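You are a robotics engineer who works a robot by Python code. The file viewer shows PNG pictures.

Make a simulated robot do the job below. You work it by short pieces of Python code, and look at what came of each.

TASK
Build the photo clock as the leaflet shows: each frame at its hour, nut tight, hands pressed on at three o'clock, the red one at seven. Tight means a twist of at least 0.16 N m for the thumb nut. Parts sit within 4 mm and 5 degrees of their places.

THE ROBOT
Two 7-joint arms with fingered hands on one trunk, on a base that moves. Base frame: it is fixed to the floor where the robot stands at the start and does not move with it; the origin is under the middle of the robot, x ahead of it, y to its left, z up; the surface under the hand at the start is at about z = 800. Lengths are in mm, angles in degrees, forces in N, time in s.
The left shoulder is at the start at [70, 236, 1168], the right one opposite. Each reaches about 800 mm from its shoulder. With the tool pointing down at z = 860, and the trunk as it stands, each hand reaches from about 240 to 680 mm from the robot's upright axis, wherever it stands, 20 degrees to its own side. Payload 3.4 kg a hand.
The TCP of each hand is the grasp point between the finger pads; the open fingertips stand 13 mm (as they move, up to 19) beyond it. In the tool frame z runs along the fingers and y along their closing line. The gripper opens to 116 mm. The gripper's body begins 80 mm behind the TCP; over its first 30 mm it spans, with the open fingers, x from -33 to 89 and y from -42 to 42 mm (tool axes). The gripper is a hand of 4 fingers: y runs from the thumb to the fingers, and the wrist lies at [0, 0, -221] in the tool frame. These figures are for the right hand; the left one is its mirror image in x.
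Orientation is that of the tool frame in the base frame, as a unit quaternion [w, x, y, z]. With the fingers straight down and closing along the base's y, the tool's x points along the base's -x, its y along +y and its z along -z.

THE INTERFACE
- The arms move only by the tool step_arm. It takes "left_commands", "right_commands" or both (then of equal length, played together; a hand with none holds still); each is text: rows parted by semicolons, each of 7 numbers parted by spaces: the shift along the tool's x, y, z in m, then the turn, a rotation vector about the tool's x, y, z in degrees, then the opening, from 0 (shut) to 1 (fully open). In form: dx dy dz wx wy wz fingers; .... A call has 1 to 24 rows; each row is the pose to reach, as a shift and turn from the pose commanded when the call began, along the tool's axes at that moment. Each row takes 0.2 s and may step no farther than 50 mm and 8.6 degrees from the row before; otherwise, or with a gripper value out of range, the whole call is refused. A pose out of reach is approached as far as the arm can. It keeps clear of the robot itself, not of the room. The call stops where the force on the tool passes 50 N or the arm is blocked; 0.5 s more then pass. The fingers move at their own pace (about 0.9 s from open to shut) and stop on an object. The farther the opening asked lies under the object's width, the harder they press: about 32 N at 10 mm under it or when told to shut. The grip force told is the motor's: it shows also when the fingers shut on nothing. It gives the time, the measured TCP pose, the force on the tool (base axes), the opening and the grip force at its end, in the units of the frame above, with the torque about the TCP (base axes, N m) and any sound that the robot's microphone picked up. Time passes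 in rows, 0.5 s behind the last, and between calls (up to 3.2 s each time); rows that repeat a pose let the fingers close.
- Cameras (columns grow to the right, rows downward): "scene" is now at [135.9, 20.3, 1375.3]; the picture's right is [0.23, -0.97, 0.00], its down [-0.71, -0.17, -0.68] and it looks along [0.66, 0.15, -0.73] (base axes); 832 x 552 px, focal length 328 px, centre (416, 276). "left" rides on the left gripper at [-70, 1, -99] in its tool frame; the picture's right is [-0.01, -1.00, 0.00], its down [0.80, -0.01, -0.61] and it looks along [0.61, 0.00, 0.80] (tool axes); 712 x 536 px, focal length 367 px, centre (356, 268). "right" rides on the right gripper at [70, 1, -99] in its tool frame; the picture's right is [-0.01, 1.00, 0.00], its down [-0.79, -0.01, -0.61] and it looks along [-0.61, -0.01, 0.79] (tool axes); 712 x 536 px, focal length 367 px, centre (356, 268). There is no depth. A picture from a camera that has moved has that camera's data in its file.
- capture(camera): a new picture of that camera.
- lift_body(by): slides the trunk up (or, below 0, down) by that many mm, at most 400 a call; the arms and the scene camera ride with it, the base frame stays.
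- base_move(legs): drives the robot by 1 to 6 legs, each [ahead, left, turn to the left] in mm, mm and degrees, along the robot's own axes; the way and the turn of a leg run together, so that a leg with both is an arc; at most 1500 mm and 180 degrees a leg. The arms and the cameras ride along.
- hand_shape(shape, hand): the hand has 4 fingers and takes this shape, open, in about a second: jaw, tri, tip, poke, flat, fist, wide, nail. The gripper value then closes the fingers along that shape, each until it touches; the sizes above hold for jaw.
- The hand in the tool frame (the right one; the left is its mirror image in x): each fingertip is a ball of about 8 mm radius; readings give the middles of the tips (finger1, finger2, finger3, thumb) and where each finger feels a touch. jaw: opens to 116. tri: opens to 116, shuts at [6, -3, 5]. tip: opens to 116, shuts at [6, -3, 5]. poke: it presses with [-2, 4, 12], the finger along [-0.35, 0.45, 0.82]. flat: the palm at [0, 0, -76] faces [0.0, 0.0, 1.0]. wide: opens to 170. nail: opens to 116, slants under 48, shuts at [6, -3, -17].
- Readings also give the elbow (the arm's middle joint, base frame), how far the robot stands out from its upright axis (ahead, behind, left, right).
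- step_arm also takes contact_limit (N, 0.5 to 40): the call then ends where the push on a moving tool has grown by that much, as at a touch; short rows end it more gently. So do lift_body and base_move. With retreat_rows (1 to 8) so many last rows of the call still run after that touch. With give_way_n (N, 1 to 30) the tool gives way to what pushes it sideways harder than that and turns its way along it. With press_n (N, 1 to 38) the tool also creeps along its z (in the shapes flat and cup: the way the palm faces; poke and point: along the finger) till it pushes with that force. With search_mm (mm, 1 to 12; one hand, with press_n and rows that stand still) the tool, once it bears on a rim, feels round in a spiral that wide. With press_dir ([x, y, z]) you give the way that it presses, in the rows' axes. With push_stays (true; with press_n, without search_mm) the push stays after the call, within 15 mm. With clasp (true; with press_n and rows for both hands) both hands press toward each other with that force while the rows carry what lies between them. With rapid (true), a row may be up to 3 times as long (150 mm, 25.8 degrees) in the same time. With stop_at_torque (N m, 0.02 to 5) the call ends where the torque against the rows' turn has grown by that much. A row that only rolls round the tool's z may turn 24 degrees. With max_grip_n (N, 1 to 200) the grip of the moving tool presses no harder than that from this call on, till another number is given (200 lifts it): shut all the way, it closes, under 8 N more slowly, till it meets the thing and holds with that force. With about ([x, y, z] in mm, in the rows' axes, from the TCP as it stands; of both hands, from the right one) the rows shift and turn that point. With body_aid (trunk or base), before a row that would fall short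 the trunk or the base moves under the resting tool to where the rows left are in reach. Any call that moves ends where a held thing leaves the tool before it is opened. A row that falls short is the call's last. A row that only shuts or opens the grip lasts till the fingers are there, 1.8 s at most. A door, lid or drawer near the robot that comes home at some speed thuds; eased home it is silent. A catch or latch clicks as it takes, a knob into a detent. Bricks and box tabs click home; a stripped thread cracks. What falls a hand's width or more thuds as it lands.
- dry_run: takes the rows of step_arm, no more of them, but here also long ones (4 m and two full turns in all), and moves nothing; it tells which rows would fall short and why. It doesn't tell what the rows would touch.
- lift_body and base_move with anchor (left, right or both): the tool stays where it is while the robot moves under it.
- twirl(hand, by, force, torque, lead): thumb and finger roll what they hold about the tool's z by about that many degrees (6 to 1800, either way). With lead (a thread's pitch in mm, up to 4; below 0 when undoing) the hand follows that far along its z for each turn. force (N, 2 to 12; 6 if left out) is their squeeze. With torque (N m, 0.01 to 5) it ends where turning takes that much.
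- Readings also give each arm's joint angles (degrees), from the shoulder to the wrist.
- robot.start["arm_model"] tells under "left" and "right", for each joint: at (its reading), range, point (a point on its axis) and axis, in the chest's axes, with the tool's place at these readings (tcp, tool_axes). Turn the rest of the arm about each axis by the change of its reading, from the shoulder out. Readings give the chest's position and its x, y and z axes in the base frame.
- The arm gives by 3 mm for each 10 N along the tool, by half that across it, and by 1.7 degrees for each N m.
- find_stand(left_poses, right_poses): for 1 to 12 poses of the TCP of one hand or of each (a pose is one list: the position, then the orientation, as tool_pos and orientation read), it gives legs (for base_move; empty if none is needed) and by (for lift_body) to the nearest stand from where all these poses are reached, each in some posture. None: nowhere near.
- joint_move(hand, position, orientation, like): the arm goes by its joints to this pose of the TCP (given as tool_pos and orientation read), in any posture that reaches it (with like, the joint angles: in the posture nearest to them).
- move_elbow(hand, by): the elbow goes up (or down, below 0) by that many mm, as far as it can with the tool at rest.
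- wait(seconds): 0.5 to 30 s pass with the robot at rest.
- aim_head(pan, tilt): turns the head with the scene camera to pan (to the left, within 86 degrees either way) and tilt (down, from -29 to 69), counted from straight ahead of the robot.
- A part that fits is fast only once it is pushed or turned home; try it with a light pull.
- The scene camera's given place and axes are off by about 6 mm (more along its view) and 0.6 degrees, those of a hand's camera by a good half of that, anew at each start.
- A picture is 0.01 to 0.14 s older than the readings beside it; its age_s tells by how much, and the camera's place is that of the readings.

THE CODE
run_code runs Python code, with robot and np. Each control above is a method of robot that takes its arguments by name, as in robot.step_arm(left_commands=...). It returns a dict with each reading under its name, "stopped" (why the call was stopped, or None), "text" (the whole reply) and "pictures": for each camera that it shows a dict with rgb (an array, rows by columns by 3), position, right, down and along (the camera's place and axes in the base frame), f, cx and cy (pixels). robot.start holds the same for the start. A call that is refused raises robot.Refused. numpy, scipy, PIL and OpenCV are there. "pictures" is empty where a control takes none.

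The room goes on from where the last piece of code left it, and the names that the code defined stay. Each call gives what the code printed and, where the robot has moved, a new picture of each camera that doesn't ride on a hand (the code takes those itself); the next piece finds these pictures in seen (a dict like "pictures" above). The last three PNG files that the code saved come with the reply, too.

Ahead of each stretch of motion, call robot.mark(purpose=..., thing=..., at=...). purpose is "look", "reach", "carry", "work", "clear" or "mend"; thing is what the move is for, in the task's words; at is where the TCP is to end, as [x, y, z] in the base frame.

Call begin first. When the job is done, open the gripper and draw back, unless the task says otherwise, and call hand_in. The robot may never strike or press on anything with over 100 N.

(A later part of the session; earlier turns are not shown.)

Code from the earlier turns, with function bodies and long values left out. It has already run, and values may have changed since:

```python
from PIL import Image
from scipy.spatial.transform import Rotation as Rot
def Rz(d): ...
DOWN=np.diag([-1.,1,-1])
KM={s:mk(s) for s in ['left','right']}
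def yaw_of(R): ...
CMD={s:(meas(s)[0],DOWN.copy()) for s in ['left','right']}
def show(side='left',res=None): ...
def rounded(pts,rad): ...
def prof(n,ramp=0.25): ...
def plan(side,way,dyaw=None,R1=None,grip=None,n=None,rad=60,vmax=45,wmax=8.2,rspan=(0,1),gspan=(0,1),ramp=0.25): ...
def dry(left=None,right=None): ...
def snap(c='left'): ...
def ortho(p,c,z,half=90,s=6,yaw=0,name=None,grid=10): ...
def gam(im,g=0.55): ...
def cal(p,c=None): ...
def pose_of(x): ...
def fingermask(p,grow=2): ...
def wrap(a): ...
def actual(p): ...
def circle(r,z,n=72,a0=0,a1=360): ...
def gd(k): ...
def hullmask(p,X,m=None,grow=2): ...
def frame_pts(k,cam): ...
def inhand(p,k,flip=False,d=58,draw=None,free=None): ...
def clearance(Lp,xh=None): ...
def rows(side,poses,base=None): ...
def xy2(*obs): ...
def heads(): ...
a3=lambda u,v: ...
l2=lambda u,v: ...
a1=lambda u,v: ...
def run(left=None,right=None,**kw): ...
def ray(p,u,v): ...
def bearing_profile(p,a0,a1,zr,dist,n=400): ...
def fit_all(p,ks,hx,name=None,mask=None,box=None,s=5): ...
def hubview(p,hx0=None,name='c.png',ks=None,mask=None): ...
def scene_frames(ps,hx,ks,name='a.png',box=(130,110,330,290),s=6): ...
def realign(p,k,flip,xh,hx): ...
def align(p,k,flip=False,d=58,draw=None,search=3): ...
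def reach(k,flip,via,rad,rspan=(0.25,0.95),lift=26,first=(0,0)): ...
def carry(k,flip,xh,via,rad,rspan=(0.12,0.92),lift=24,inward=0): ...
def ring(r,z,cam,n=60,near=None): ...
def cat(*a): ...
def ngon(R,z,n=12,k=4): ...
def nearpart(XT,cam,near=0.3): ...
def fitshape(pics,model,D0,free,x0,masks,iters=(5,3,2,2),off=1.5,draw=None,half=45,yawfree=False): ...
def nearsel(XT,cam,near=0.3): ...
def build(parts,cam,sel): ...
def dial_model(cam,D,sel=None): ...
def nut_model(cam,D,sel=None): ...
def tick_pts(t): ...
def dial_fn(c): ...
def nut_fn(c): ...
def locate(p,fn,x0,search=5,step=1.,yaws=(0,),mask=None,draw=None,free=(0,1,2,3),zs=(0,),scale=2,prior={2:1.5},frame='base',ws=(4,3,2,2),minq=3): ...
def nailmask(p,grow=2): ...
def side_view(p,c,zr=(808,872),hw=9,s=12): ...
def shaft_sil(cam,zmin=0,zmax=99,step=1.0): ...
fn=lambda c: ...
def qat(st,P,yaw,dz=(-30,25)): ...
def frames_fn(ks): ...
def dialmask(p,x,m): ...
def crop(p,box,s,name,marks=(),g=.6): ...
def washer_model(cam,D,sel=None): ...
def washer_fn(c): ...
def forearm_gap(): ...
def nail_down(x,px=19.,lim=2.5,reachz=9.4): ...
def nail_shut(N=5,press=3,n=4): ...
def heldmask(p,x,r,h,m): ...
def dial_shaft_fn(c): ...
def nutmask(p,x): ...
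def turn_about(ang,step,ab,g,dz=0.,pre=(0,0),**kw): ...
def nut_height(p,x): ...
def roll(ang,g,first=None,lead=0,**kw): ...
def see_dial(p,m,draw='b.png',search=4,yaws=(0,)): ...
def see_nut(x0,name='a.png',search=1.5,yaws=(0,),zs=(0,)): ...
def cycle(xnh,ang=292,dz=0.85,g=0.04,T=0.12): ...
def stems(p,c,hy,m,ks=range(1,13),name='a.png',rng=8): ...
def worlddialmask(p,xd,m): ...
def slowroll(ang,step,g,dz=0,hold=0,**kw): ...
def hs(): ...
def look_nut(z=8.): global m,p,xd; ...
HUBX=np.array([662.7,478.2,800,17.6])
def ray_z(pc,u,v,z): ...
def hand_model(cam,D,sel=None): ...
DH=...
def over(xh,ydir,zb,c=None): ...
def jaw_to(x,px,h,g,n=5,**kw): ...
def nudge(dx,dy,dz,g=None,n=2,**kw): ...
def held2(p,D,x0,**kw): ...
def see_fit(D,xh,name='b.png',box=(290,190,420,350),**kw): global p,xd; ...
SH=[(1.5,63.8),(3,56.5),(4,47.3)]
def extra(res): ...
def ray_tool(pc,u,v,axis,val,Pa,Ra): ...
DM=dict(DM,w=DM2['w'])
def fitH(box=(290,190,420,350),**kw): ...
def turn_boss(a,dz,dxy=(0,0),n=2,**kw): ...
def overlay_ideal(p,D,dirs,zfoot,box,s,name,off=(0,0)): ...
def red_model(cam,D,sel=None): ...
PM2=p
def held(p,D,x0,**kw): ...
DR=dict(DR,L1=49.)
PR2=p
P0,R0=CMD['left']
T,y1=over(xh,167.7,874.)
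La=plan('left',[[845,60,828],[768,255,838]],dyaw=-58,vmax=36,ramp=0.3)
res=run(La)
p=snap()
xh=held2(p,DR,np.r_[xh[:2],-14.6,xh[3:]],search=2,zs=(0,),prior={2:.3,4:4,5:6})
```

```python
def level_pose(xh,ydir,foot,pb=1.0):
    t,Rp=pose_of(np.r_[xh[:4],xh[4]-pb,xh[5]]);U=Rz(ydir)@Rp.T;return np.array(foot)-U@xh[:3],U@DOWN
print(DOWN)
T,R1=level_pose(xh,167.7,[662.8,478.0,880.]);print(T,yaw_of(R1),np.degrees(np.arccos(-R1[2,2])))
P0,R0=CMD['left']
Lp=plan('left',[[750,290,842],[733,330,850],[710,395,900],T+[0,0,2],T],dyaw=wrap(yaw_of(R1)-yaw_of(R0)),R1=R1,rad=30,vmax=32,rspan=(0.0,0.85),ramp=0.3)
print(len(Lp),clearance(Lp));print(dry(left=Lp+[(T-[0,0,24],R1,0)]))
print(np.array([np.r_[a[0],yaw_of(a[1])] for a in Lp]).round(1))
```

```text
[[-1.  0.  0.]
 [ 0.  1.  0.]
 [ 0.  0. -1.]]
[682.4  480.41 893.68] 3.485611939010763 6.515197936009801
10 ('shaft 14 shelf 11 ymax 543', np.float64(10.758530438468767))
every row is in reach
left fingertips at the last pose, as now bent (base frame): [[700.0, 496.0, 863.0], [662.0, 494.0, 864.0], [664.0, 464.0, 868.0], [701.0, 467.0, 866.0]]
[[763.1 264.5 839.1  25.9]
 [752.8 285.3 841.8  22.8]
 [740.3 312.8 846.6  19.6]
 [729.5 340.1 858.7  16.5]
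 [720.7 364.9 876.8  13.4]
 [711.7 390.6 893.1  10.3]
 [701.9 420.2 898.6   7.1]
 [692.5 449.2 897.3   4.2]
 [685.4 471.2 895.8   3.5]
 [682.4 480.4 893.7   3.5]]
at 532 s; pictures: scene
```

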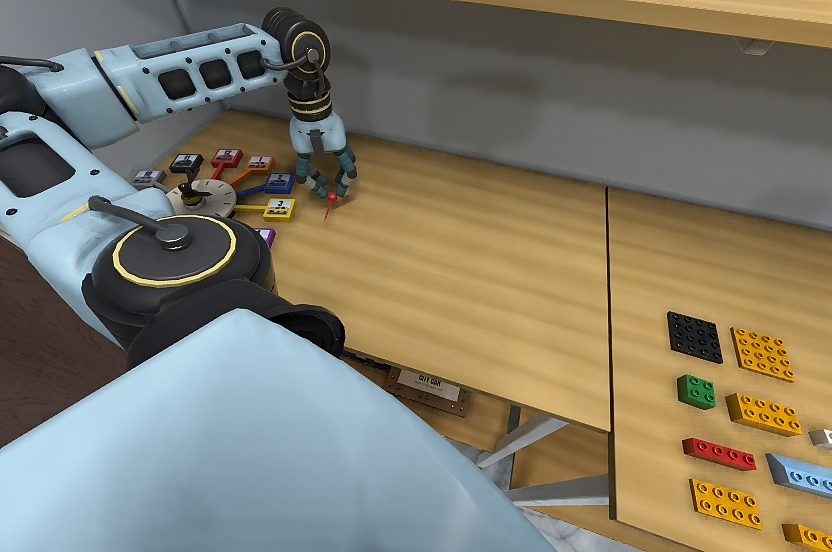

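```python
res=run(Lp);hs();print(extra(res));show('left')
DB=dict(DM,rh=3.2)
def boss_fn(c): return build([(circle(DB['R'],DB['h'],48),None),(circle(DB['R'],0,48),.6),(circle(DB['rh'],DB['h'],20),None)],c,None)[:2]
# reference: the picture with the open hand over the finished minute hand
q=PM2;mq=hullmask(cal(q),np.vstack([circle(16,24,16)[0],circle(16,60,16)[0]])+HUBX[:3],fingermask(q))
xq=see_dial(q,mq,draw=None,search=3,yaws=(-1,0,1))
pm=hullmask(cal(q),np.vstack([circle(1.9,57,10)[0],circle(1.9,65.5,10)[0]])+np.r_[xq[:2],xq[2]-12.3],fingermask(q,1))
xb,i=locate(q,boss_fn,np.r_[xq[:2],xq[2]+36.8,0],search=1.5,step=.5,zs=(-1,0,1),mask=pm,free=(0,1,2),prior={2:3},draw='c.png',scale=8,ws=(2,2,1.5));print('minute boss - dial',xb[:3]-xq[:3],i)
p=snap();crop(p,(290,170,420,380),6,'b.png')
```

```text
t 536.3 touch None tips [[-19.0, 6.2, 4.7], [18.5, 7.3, 4.5], [19.1, -6.1, 5.2], [-17.8, -6.6, 5.3]] w 0.0 g 1.5 F [0.1, -0.5, 0.2] T [-0.02, -0.01, 0.03] pos [682.4, 482.1, 893.9] yaw 3.86
{}
t 536.3 stopped: None | pos [682.4 482.1 893.9] yaw 3.86 tilt 7.04 F [0.1, -0.5, 0.2] T [-0.02, -0.01, 0.03] w 0.0 g 1.5
   q [78.7, 129.8, -75.4, 85.3, -77.3, 100.1, -98.5] elbow [403.7, 414.3, 1076.3] chest [243.8, -32.2, 1039.3] tips [[-19.0, 6.2, 4.7], [18.5, 7.3, 4.5], [19.1, -6.1, 5.2], [-17.8, -6.6, 5.3]]
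    {"left joints allow a turn about the tool's z of": [70.0, -340.0]}
dial [662.47 476.81 813.83 -11.86] (169, 0.43)
minute boss - dial [ 1.52 -0.85 38.09] (65, 0.18)
at 536 s; pictures: scene, c.png, b.png
```

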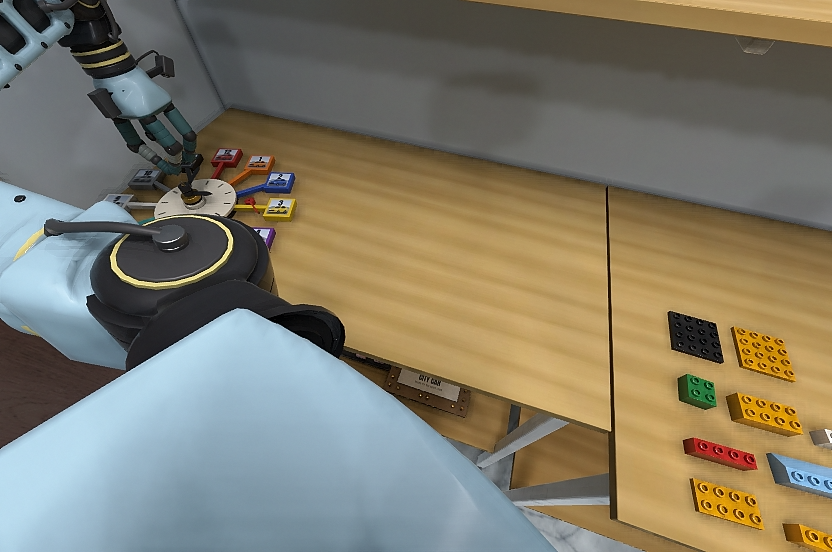

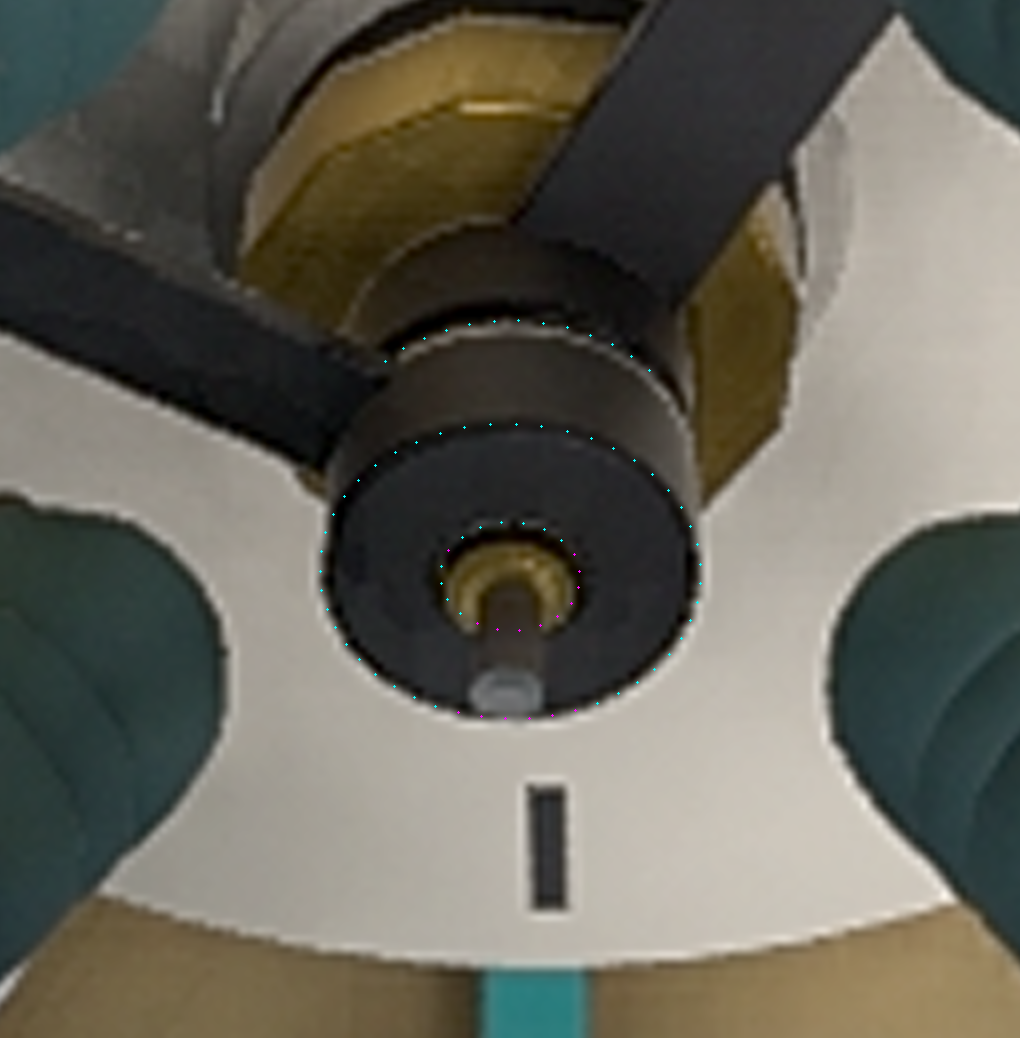

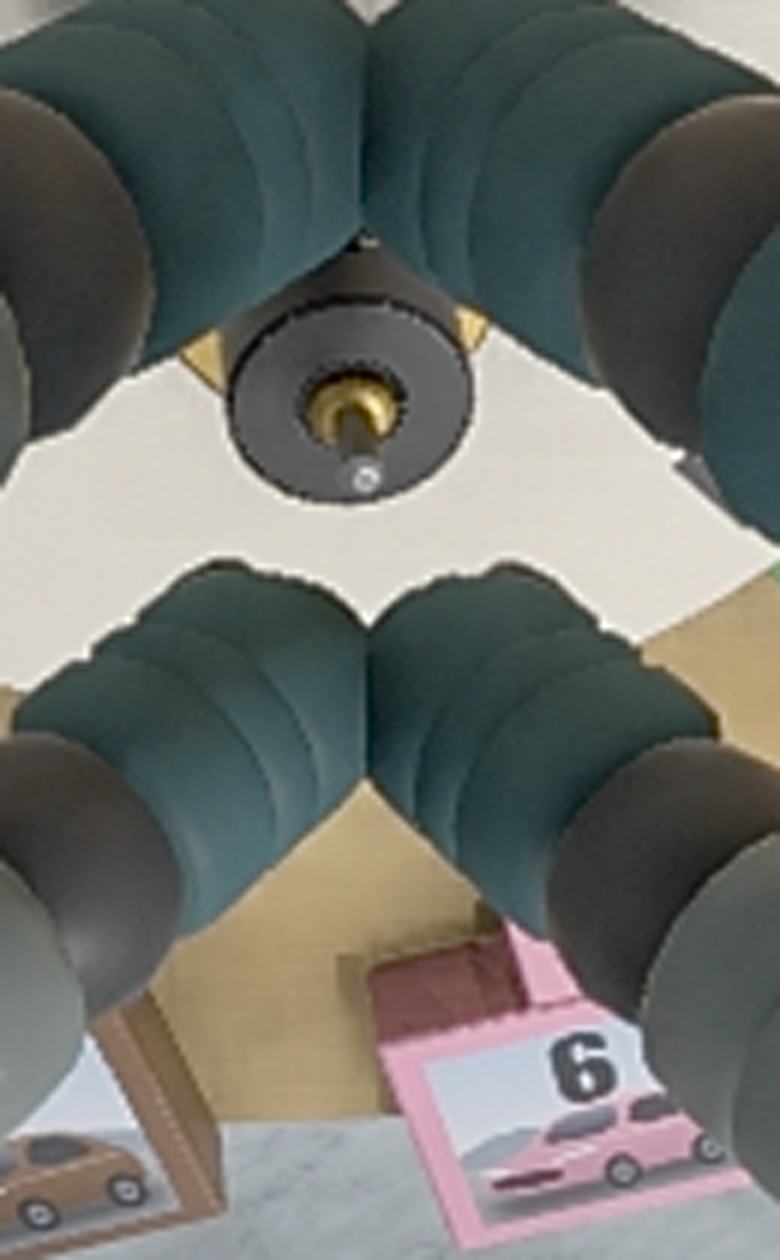

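```python
ims=[snap('scene') for i in range(6)];ps=dict(ims[0]);ps['rgb']=np.mean([q['rgb'].astype(float) for q in ims],0).round().astype(np.uint8)
crop(ps,(220,175,300,235),16,'a.png',g=.8);pcs=cal(ps)
Image.fromarray(gam(p['rgb'],.7)).resize((1424,1072),Image.BICUBIC).save('b.png')
print(ray_z(pcs,250,202,805))
```

```text
[710.41 400.37 805.  ]
at 536 s; pictures: a.png, b.png
```

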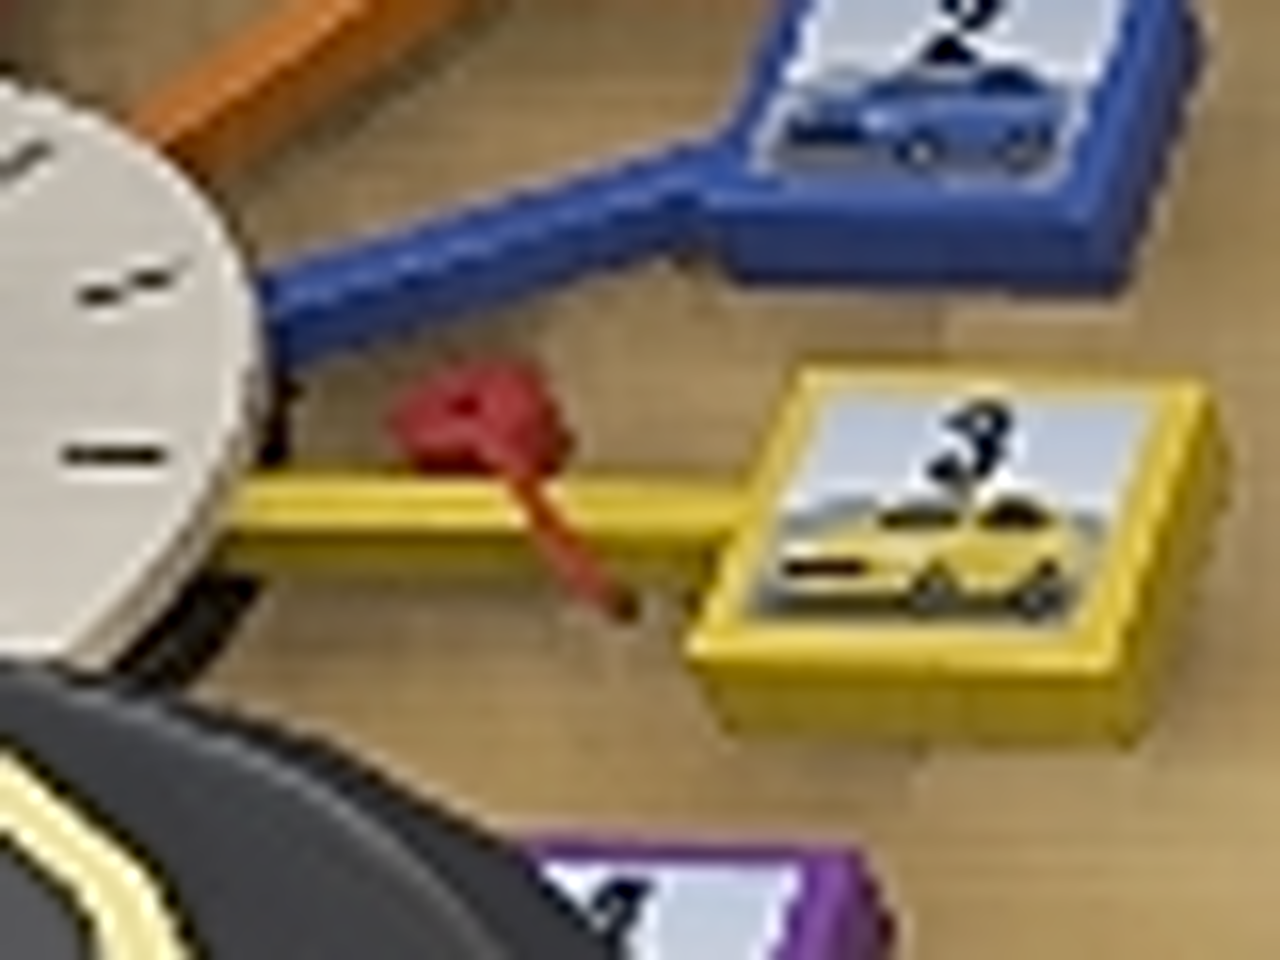

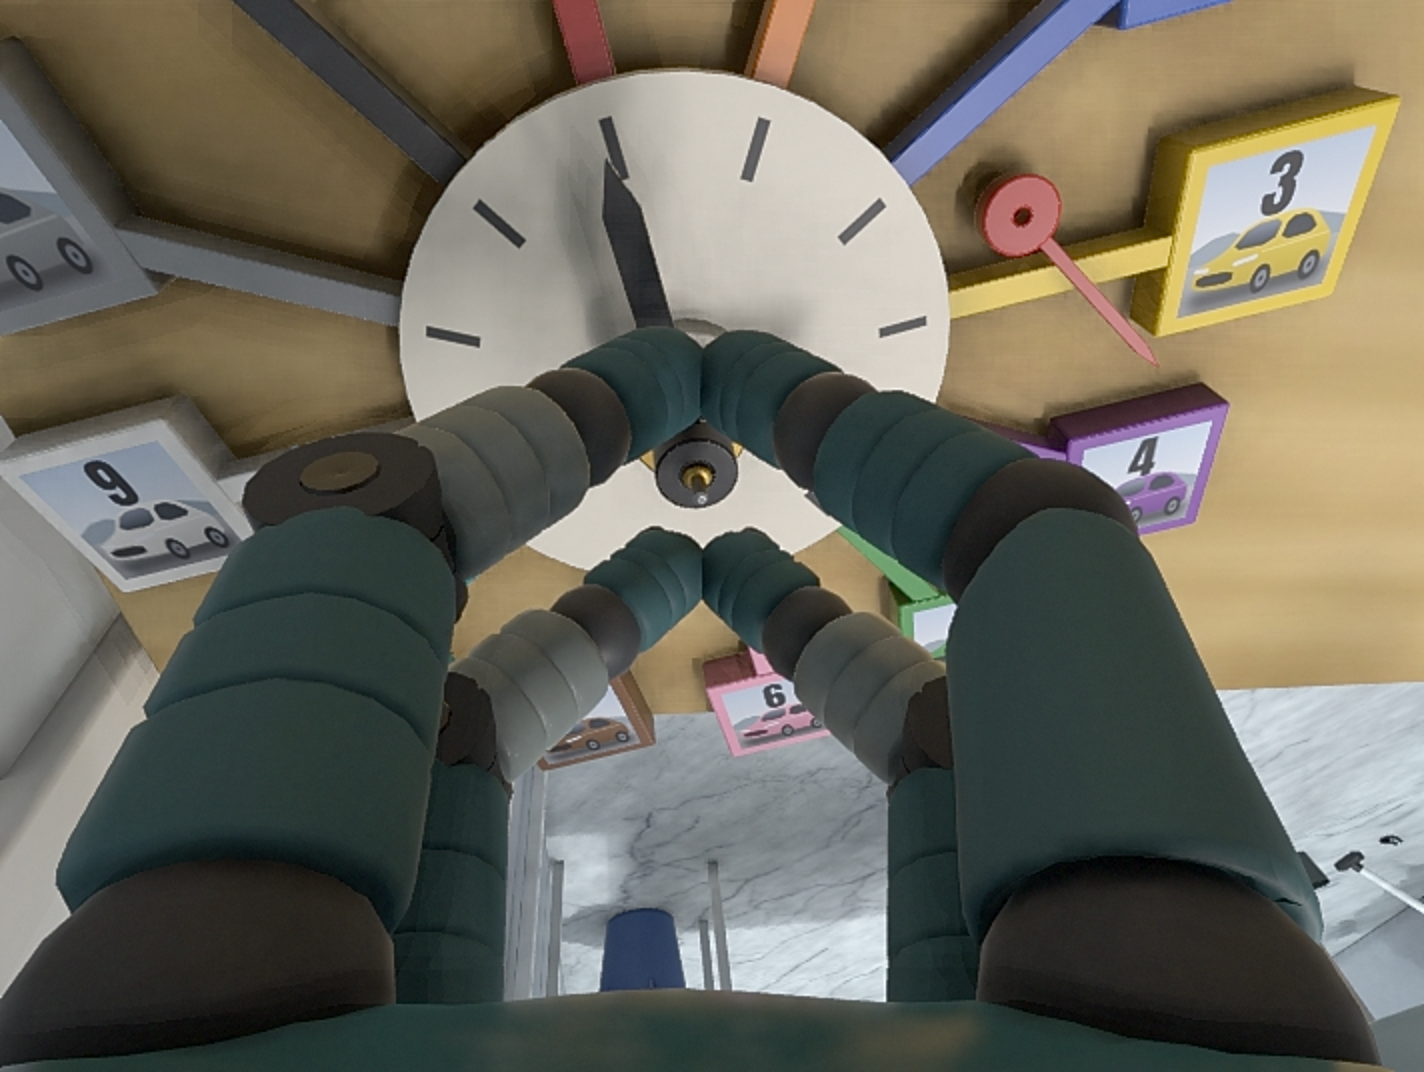

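```python
PD1=p;pc=cal(p);crop(p,(465,70,625,200),9,'a.png')
mq=hullmask(pc,np.vstack([circle(16,24,16)[0],circle(16,60,16)[0]])+HUBX[:3],fingermask(p))
xd=see_dial(p,mq,draw=None,search=3,yaws=(-1,0,1));print(actual(p)[0])
def ray(pc,u,v):
    d=np.array(pc['along']+pc['right']*(u-pc['cx'])/pc['f']+pc['down']*(v-pc['cy'])/pc['f']);return np.array(pc['position']),d/np.linalg.norm(d)
def tri(*rs):
    A=sum(np.eye(3)-np.outer(d,d) for o,d in rs);b=sum((np.eye(3)-np.outer(d,d))@o for o,d in rs);X=np.linalg.solve(A,b);return X,[round(float(np.linalg.norm(np.cross(X-o,d))),1) for o,d in rs]
S=lambda u,v:ray(pcs,220+u/16,175+v/16);H=lambda u,v:ray(pc,u/2,v/2)
print('hole',tri(S(465,405),H(1021,215)));print('tip',tri(S(640,622),H(1159,367)))
print('yellow corner a',tri(S(688,652),H(1157,335)));print('yellow corner b',tri(S(803,368),H(1192,151)));print('tick3',tri(S(165,455),H(926,322)))
```

```text
dial [664.1  478.29 813.12 -11.94] (143, 0.3)
[683.68 482.7  892.54]
hole (array([707.92, 399.26, 810.83]), [1.2, 1.2])
tip (array([675.09, 351.32, 820.44]), [2.1, 2.1])
yellow corner a (array([679.7 , 350.46, 812.57]), [1.0, 1.0])
yellow corner b (array([724.15, 364.03, 812.36]), [1.3, 1.3])
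tick3 (array([683.98, 418.89, 818.35]), [1.2, 1.2])
at 536 s; pictures: a.png
```

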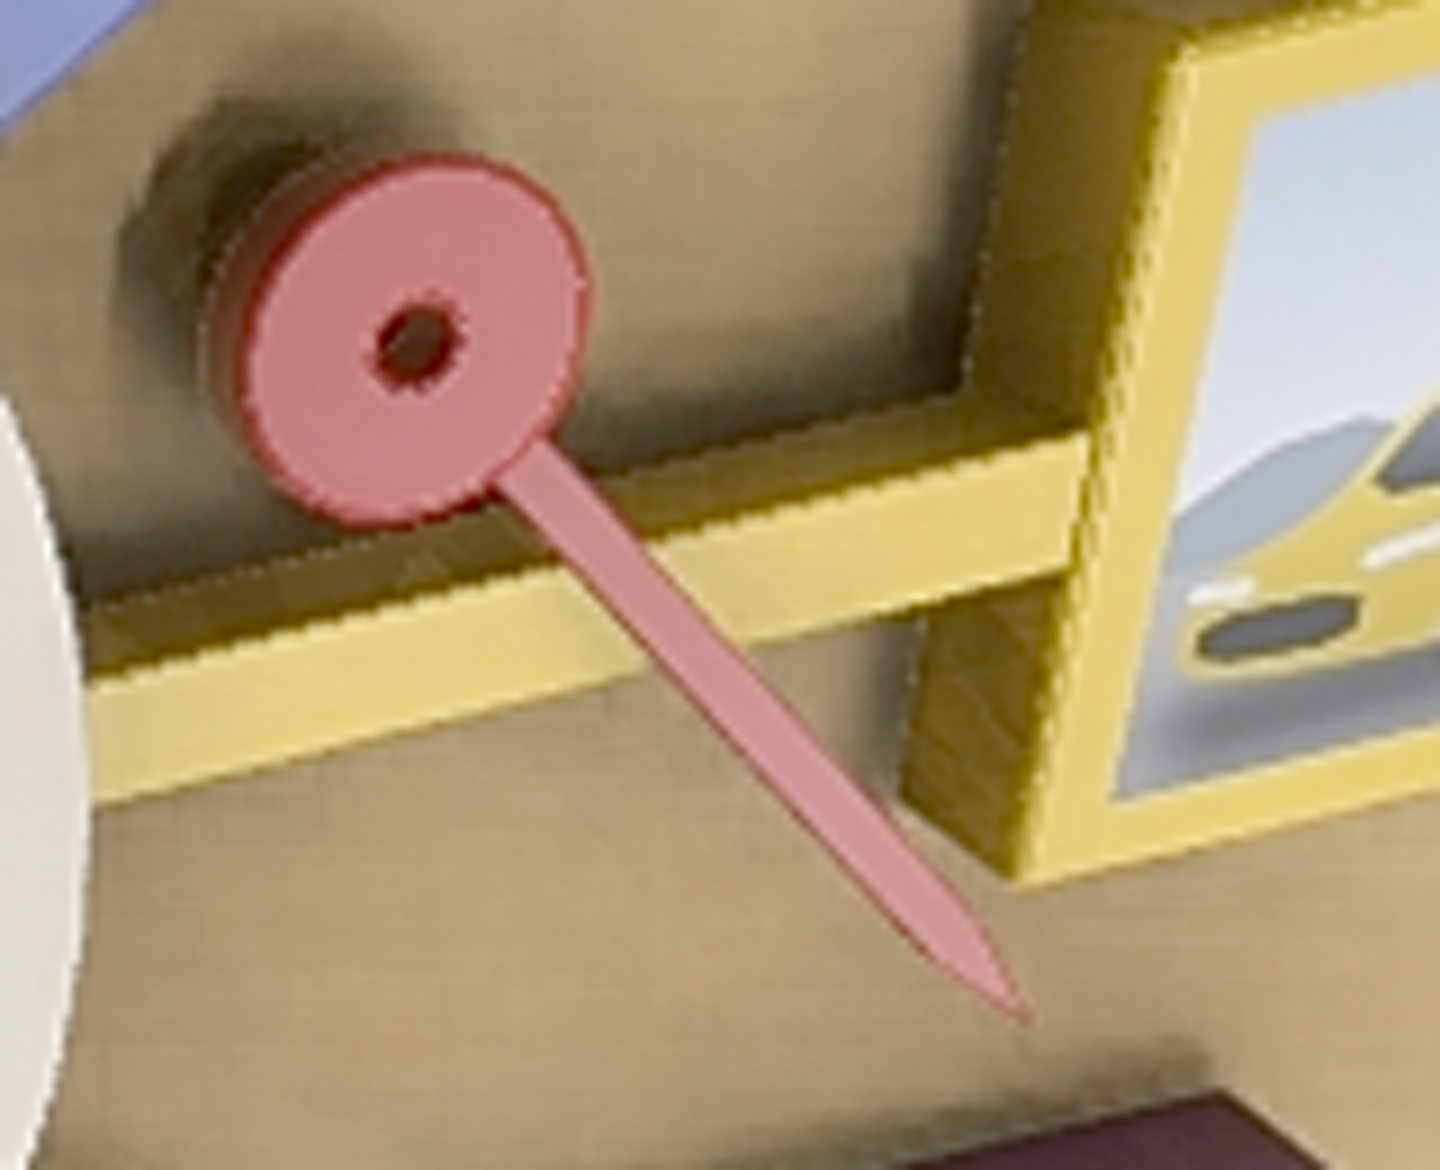

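```python
def inv_fn(cam):
    w,L1,L=1.45,50.,DR['L'];X=[];T=[]
    for sg in (1,-1):
        for s in np.linspace(11,L1-1,20): X.append([s,sg*w,0]);T.append([1,0,0])
        d=np.array([L-L1,-sg*w,0])
        for s in np.linspace(.15,.8,5): X.append([L1+d[0]*s,sg*w+d[1]*s,0]);T.append(d/np.linalg.norm(d))
    A,B=circle(8.72,0,40);m=~((A[:,0]>0)&(abs(A[:,1])<2.5));C,E=circle(1.8,0,12)
    return np.vstack([A[m],C,X]),np.vstack([B[m],E,T])
print('flat length',np.linalg.norm(ray_z(cal(PR2),290+206/7,220+1008/7,actual(PR2)[0][2]-14.9+1.5)[:2]-(actual(PR2)[0]+actual(PR2)[1]@DOWN@[-18.45,-.99,-14.9])[:2]))
best=None
for pt in (9.4,-9.4):
    x,i=locate(PD1,inv_fn,[708,399.3,811,-124.5,pt,180],search=2,yaws=(-2,0,2),free=(0,1,2,3,4,5),prior={2:1,4:3,5:8},draw='a.png' if pt>0 else 'b.png',scale=6,ws=(3,2,2))
    t,R=pose_of(x);print(x,i,'tip',t+R@[DR['L'],0,0],'axis',R[:,2])
print(KM['left']['rng'])
```

```text
flat length 59.00368001160696
[ 706.42  399.4   810.54 -126.07    8.36  172.33] (98, 0.32) tip [672.41 350.74 819.18] axis [-0.19 -0.04 -0.98]
[ 706.49  399.53  810.76 -125.9     7.67  172.77] (98, 0.33) tip [672.44 350.77 818.7 ] axis [-0.18 -0.03 -0.98]
[[ -66.  170.]
 [ -23.  147.]
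 [-147.  147.]
 [   2.  144.]
 [-164.  164.]
 [-115.  115.]
 [-172.  172.]]
at 536 s; pictures: a.png, b.png
```

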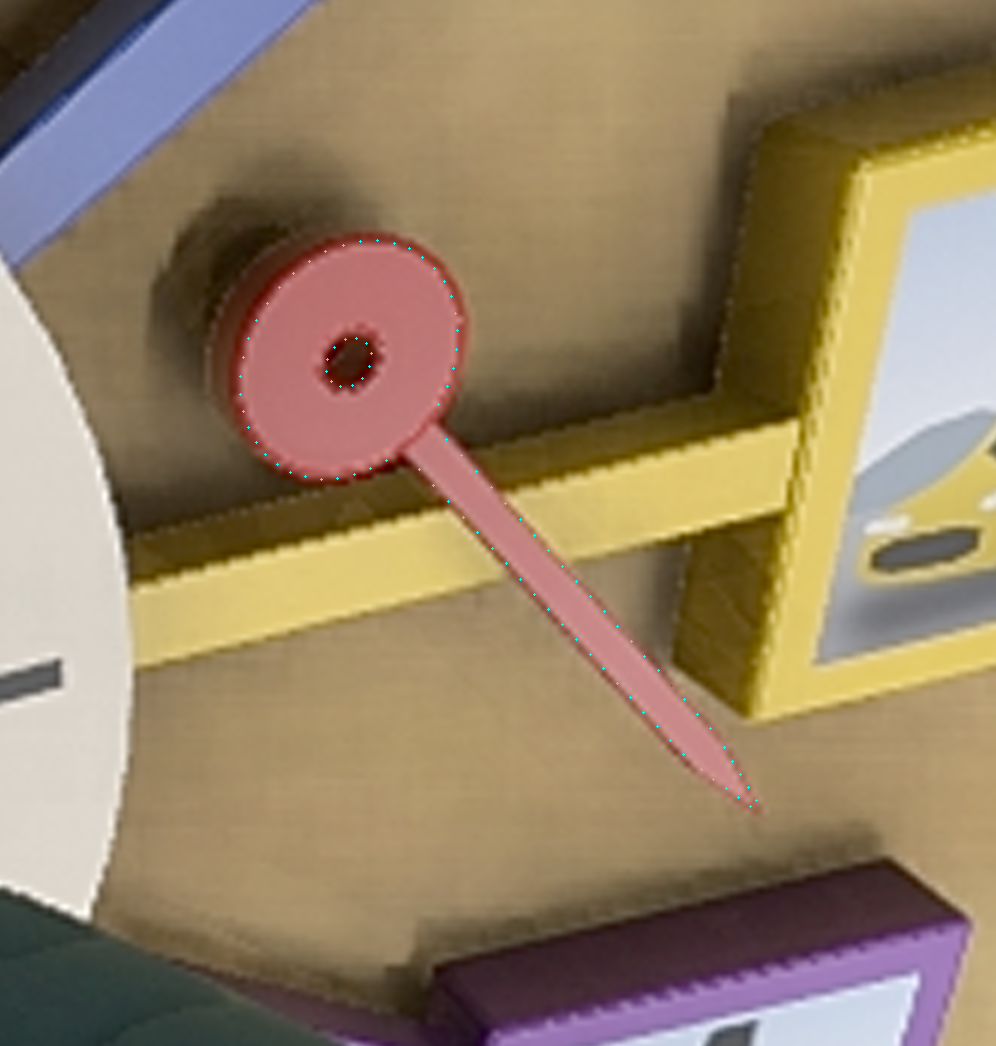

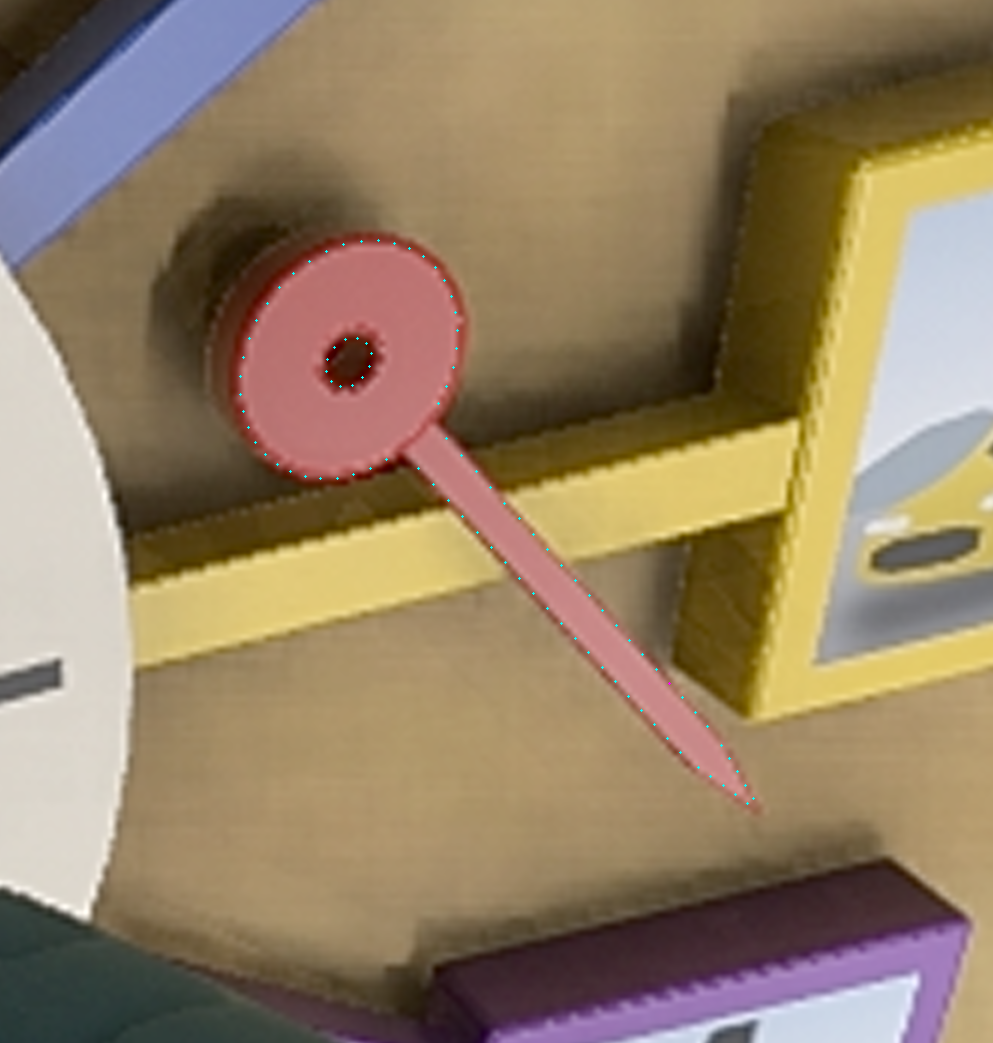

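```python
from PIL import Image
p=snap('left')
Image.fromarray(p['rgb']).resize((1424,1072),Image.LANCZOS).save('a.png')
ps=snap('scene')
Image.fromarray(ps['rgb']).resize((1248,828),Image.LANCZOS).save('b.png')
show('left'); hs()
```

```text
t 536.3 stopped: None | pos [682.4 482.1 893.9] yaw 3.86 tilt 7.04 F [0.1, -0.5, 0.2] T [-0.02, -0.01, 0.03] w 0.0 g 1.5
   q [78.7, 129.8, -75.4, 85.3, -77.3, 100.1, -98.5] elbow [403.7, 414.3, 1076.3] chest [243.8, -32.2, 1039.3] tips [[-19.0, 6.2, 4.7], [18.5, 7.3, 4.5], [19.1, -6.1, 5.2], [-17.8, -6.6, 5.3]]
    {"left joints allow a turn about the tool's z of": [70.0, -340.0]}
t 536.3 touch None tips [[-19.0, 6.2, 4.7], [18.5, 7.3, 4.5], [19.1, -6.1, 5.2], [-17.8, -6.6, 5.3]] w 0.0 g 1.5 F [0.1, -0.5, 0.2] T [-0.02, -0.01, 0.03] pos [682.4, 482.1, 893.9] yaw 3.86
at 536 s; pictures: a.png, b.png
```

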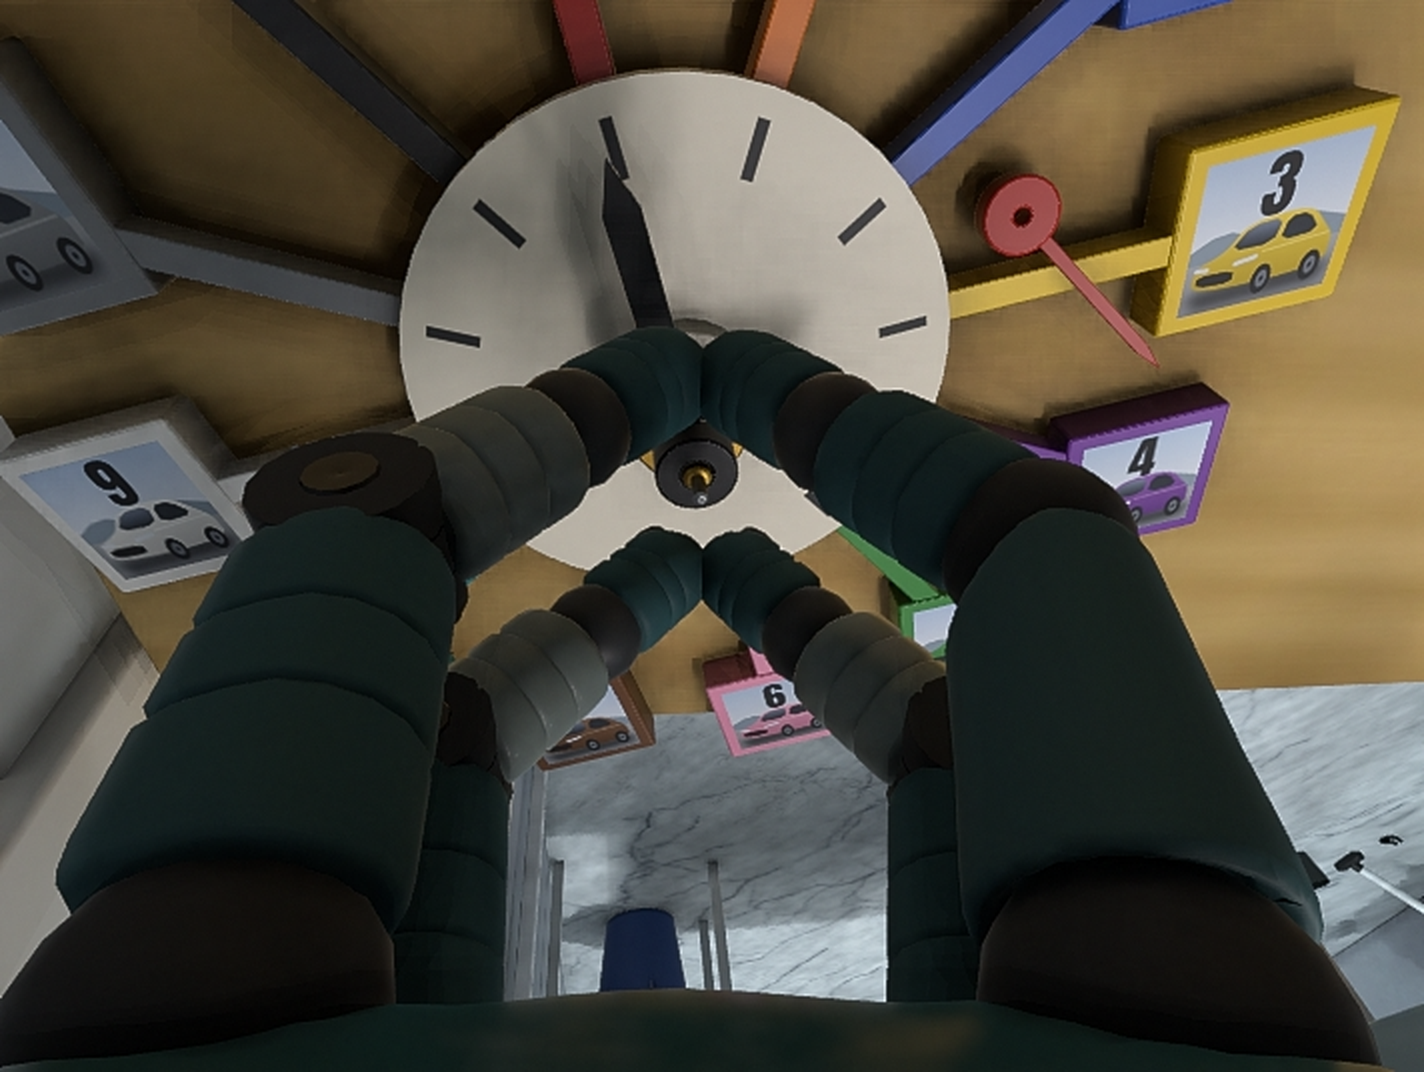

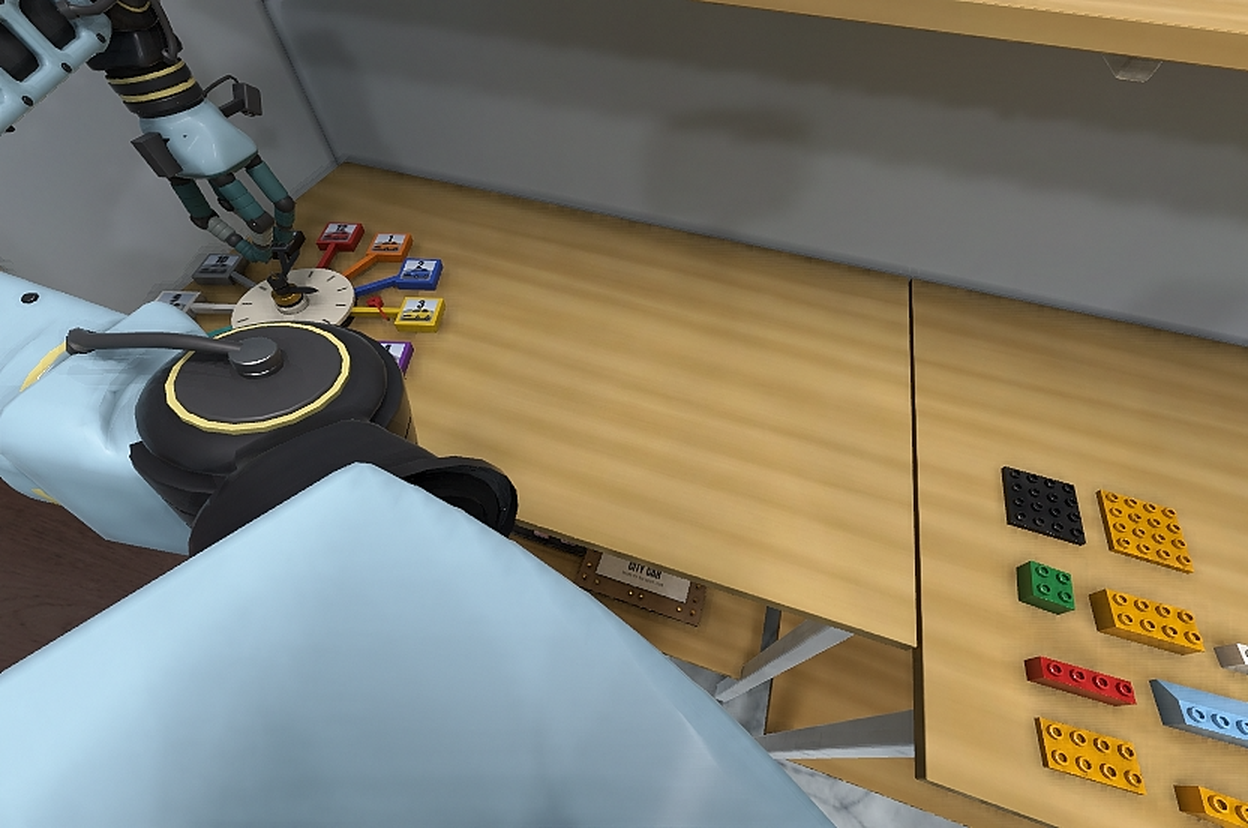

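```python
print(DOWN, HUBX, SH)
crop(p,(440,40,640,240),6,'a.png')
ortho(cal(p),(690,375),814,half=60,s=9,name='b.png')
```

```text
[[-1.  0.  0.]
 [ 0.  1.  0.]
 [ 0.  0. -1.]] [662.7 478.2 800.   17.6] [(1.5, 63.8), (3, 56.5), (4, 47.3)]
at 536 s; pictures: a.png, b.png
```

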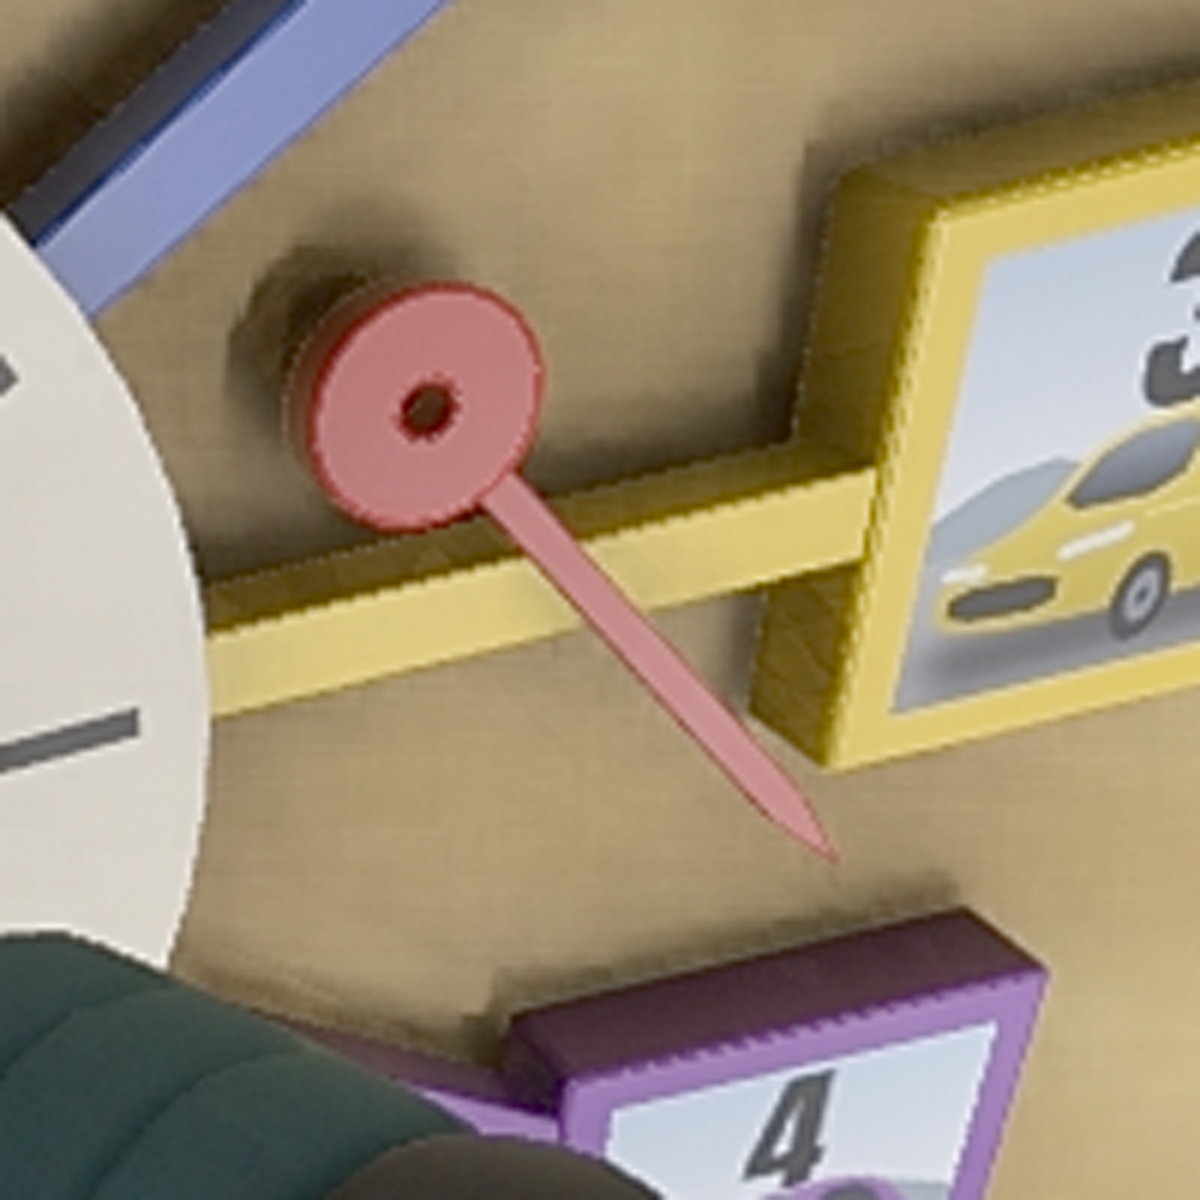

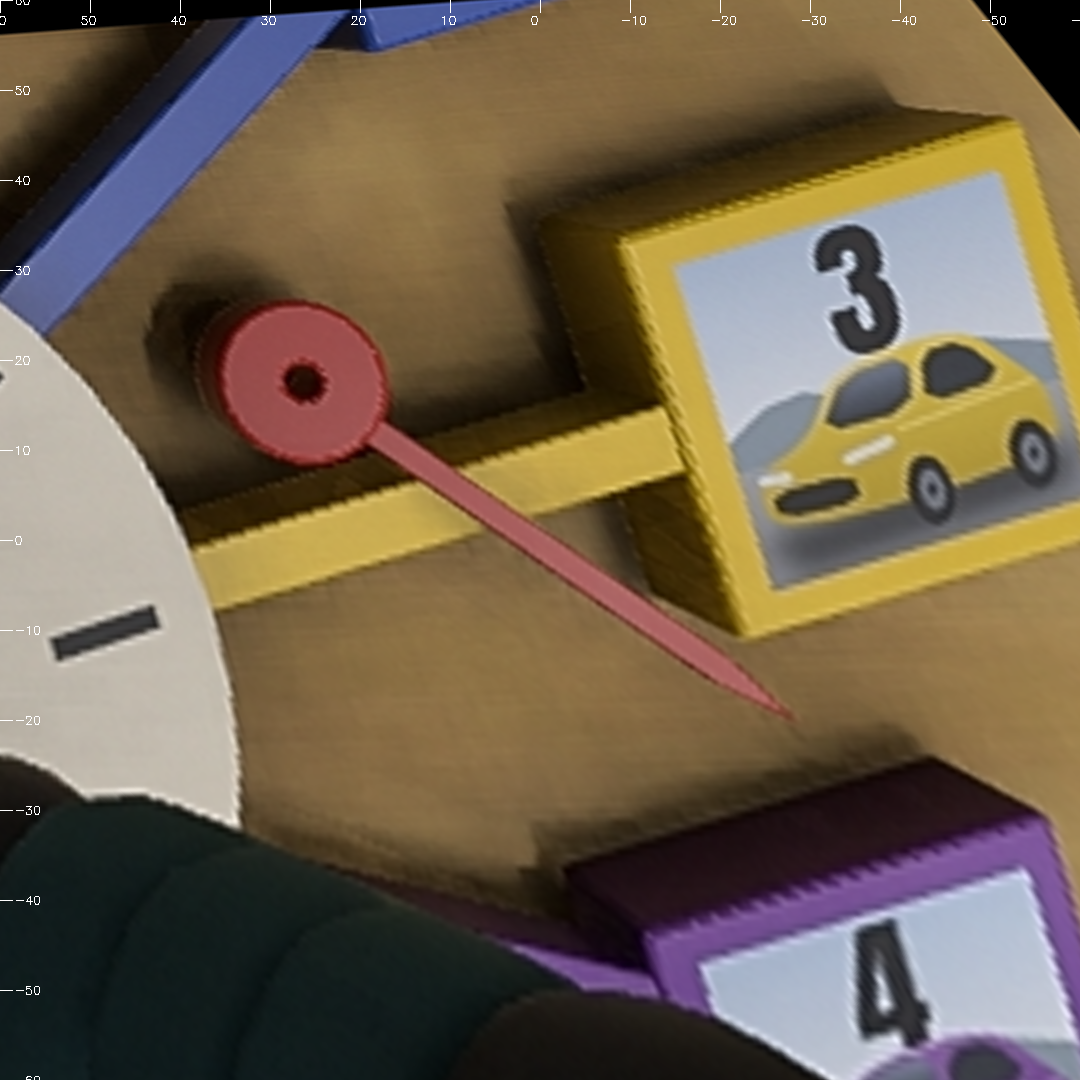

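```python
def Ry(d): return Rot.from_euler('y',d,degrees=True).as_matrix()
def Rl(psi,lam): return Rz(psi)@Ry(lam)@DOWN
NP=np.array([-18.7,0,5.])
def at_pinch(c,R): return np.array(c,float)-R@NP
def dirv(a): return np.array([np.cos(np.radians(a)),np.sin(np.radians(a)),0])
def leanpath(c0,c1,a0,a1,g0,g1,way=(),n=None,lspan=(0,1),yspan=(0,1),rad=40,vmax=40,wmax=8.2,ramp=.2,R0=None):
    """pinch point from c0 via way to c1; (yaw,lean) from a0 to a1"""
    C=rounded([np.array(c0,float)]+[np.array(w,float) for w in way]+[np.array(c1,float)],rad);L=np.r_[0,np.cumsum(np.linalg.norm(np.diff(C,axis=0),axis=1))]
    Rs=CMD['left'][1] if R0 is None else R0;e=Rot.from_matrix(Rl(*a0).T@Rs).as_rotvec()
    sm=lambda t,sp:np.interp(np.clip((t-sp[0])/(sp[1]-sp[0]),0,1),np.linspace(0,1,41),np.r_[0,prof(40,.12)])
    for N in ([n] if n else range(2,150)):
        s=prof(N,ramp);out=[]
        for si,t in zip(s,np.arange(1,N+1)/N):
            c=np.array([np.interp(si*L[-1],L,C[:,j]) for j in range(3)]) if L[-1]>1e-6 else C[-1]
            R=Rl(a0[0]+(a1[0]-a0[0])*sm(t,yspan),a0[1]+(a1[1]-a0[1])*sm(t,lspan))@Rot.from_rotvec(e*(1-sm(t,(0,.6)))).as_matrix()
            out.append((at_pinch(c,R),R,g0+(g1-g0)*t))
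        seq=[(at_pinch(c0,Rs),Rs,g0)]+out
        dm=max(np.linalg.norm(b[0]-a[0]) for a,b in zip(seq,seq[1:]));wm=max(np.degrees(Rot.from_matrix(a[1].T@b[1]).magnitude()) for a,b in zip(seq,seq[1:]))
        if dm<=vmax and wm<=wmax: break
    return out
def pinch_cmd(): return CMD['left'][0]+CMD['left'][1]@NP
print(DH,DM)
c0=pinch_cmd();print(c0)
G=np.array([670.7,371.4,820.5]);pre=G+[0,0,22]+dirv(222)*10
L1=leanpath(c0,pre,(3.9,0),(222,48),0,.26,way=[(690,400,895)],lspan=(.45,1))
L2=leanpath(pre,G,(222,48),(222,48),.26,.26,n=3,R0=Rl(222,48))
print(len(L1));print(dry(L1+L2))
am=robot.start['arm_model']['left'];print(am)
```

```text
{'R': np.float64(8.72389883776553), 'h': np.float64(8.025491414639033), 'rh': np.float64(4.330017407432373), 'w': np.float64(4.9178362895715155), 'L1': np.float64(34.48781838551423), 'L': np.float64(43.498409818283854), 't': 2.0, 'hole': 1} {'R': np.float64(8.72389883776553), 'h': np.float64(8.025491414639033), 'rh': 3.2, 'w': np.float64(3.241784729156541), 'L1': 53.0, 'L': 62.0, 't': 2.0, 'hole': 1}
[700.86 481.01 887.88]
32
left hand would fall short: row 17, 18, 19, 20, 21, 22, 23, 24 (row 17: joint 2, 6 at its end (1 is at the shoulder); short by 9.0 mm and 17.0 degrees; the last pose is in reach with the trunk moved by 100.0 mm; with body_aid the robot looks for a place from which the rows are in reach)
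left fingertips at the last pose, as now bent (base frame): [[675.0, 367.0, 820.0], [694.0, 384.0, 849.0], [685.0, 393.0, 848.0], [667.0, 376.0, 821.0]]
{'at': [81.35, 55.81, -57.97, 101.74, -89.94, 115.21, -45.44], 'range': [[-66.0, 170.0], [-23.0, 147.0], [-147.0, 147.0], [2.0, 144.0], [-164.0, 164.0], [-115.0, 115.0], [-172.0, 172.0]], 'point': [[66.2, 168.1, 0.5], [66.2, 235.0, 0.5], [111.8, 302.9, -6.2], [240.4, 447.6, -9.8], [322.9, 406.3, 32.0], [455.4, 275.2, 120.5], [455.7, 275.3, 65.5]], 'axis': [[0.0, -1.0, -0.0009], [0.1471, -0.0009, 0.9891], [-0.5559, -0.8272, 0.0819], [0.3092, -0.2972, -0.9034], [-0.6424, 0.6351, -0.4288], [0.7015, 0.7126, 0.0045], [-0.0055, -0.0009, 1.0]], 'slides': [False, False, False, False, False, False, False], 'tcp': [456.7, 275.4, -100.9], 'tool_axes': [[-1.0, -0.0001, -0.0055], [-0.0001, 1.0, 0.0009], [0.0055, 0.0009, -1.0]]}
at 536 s; pictures: scene
```

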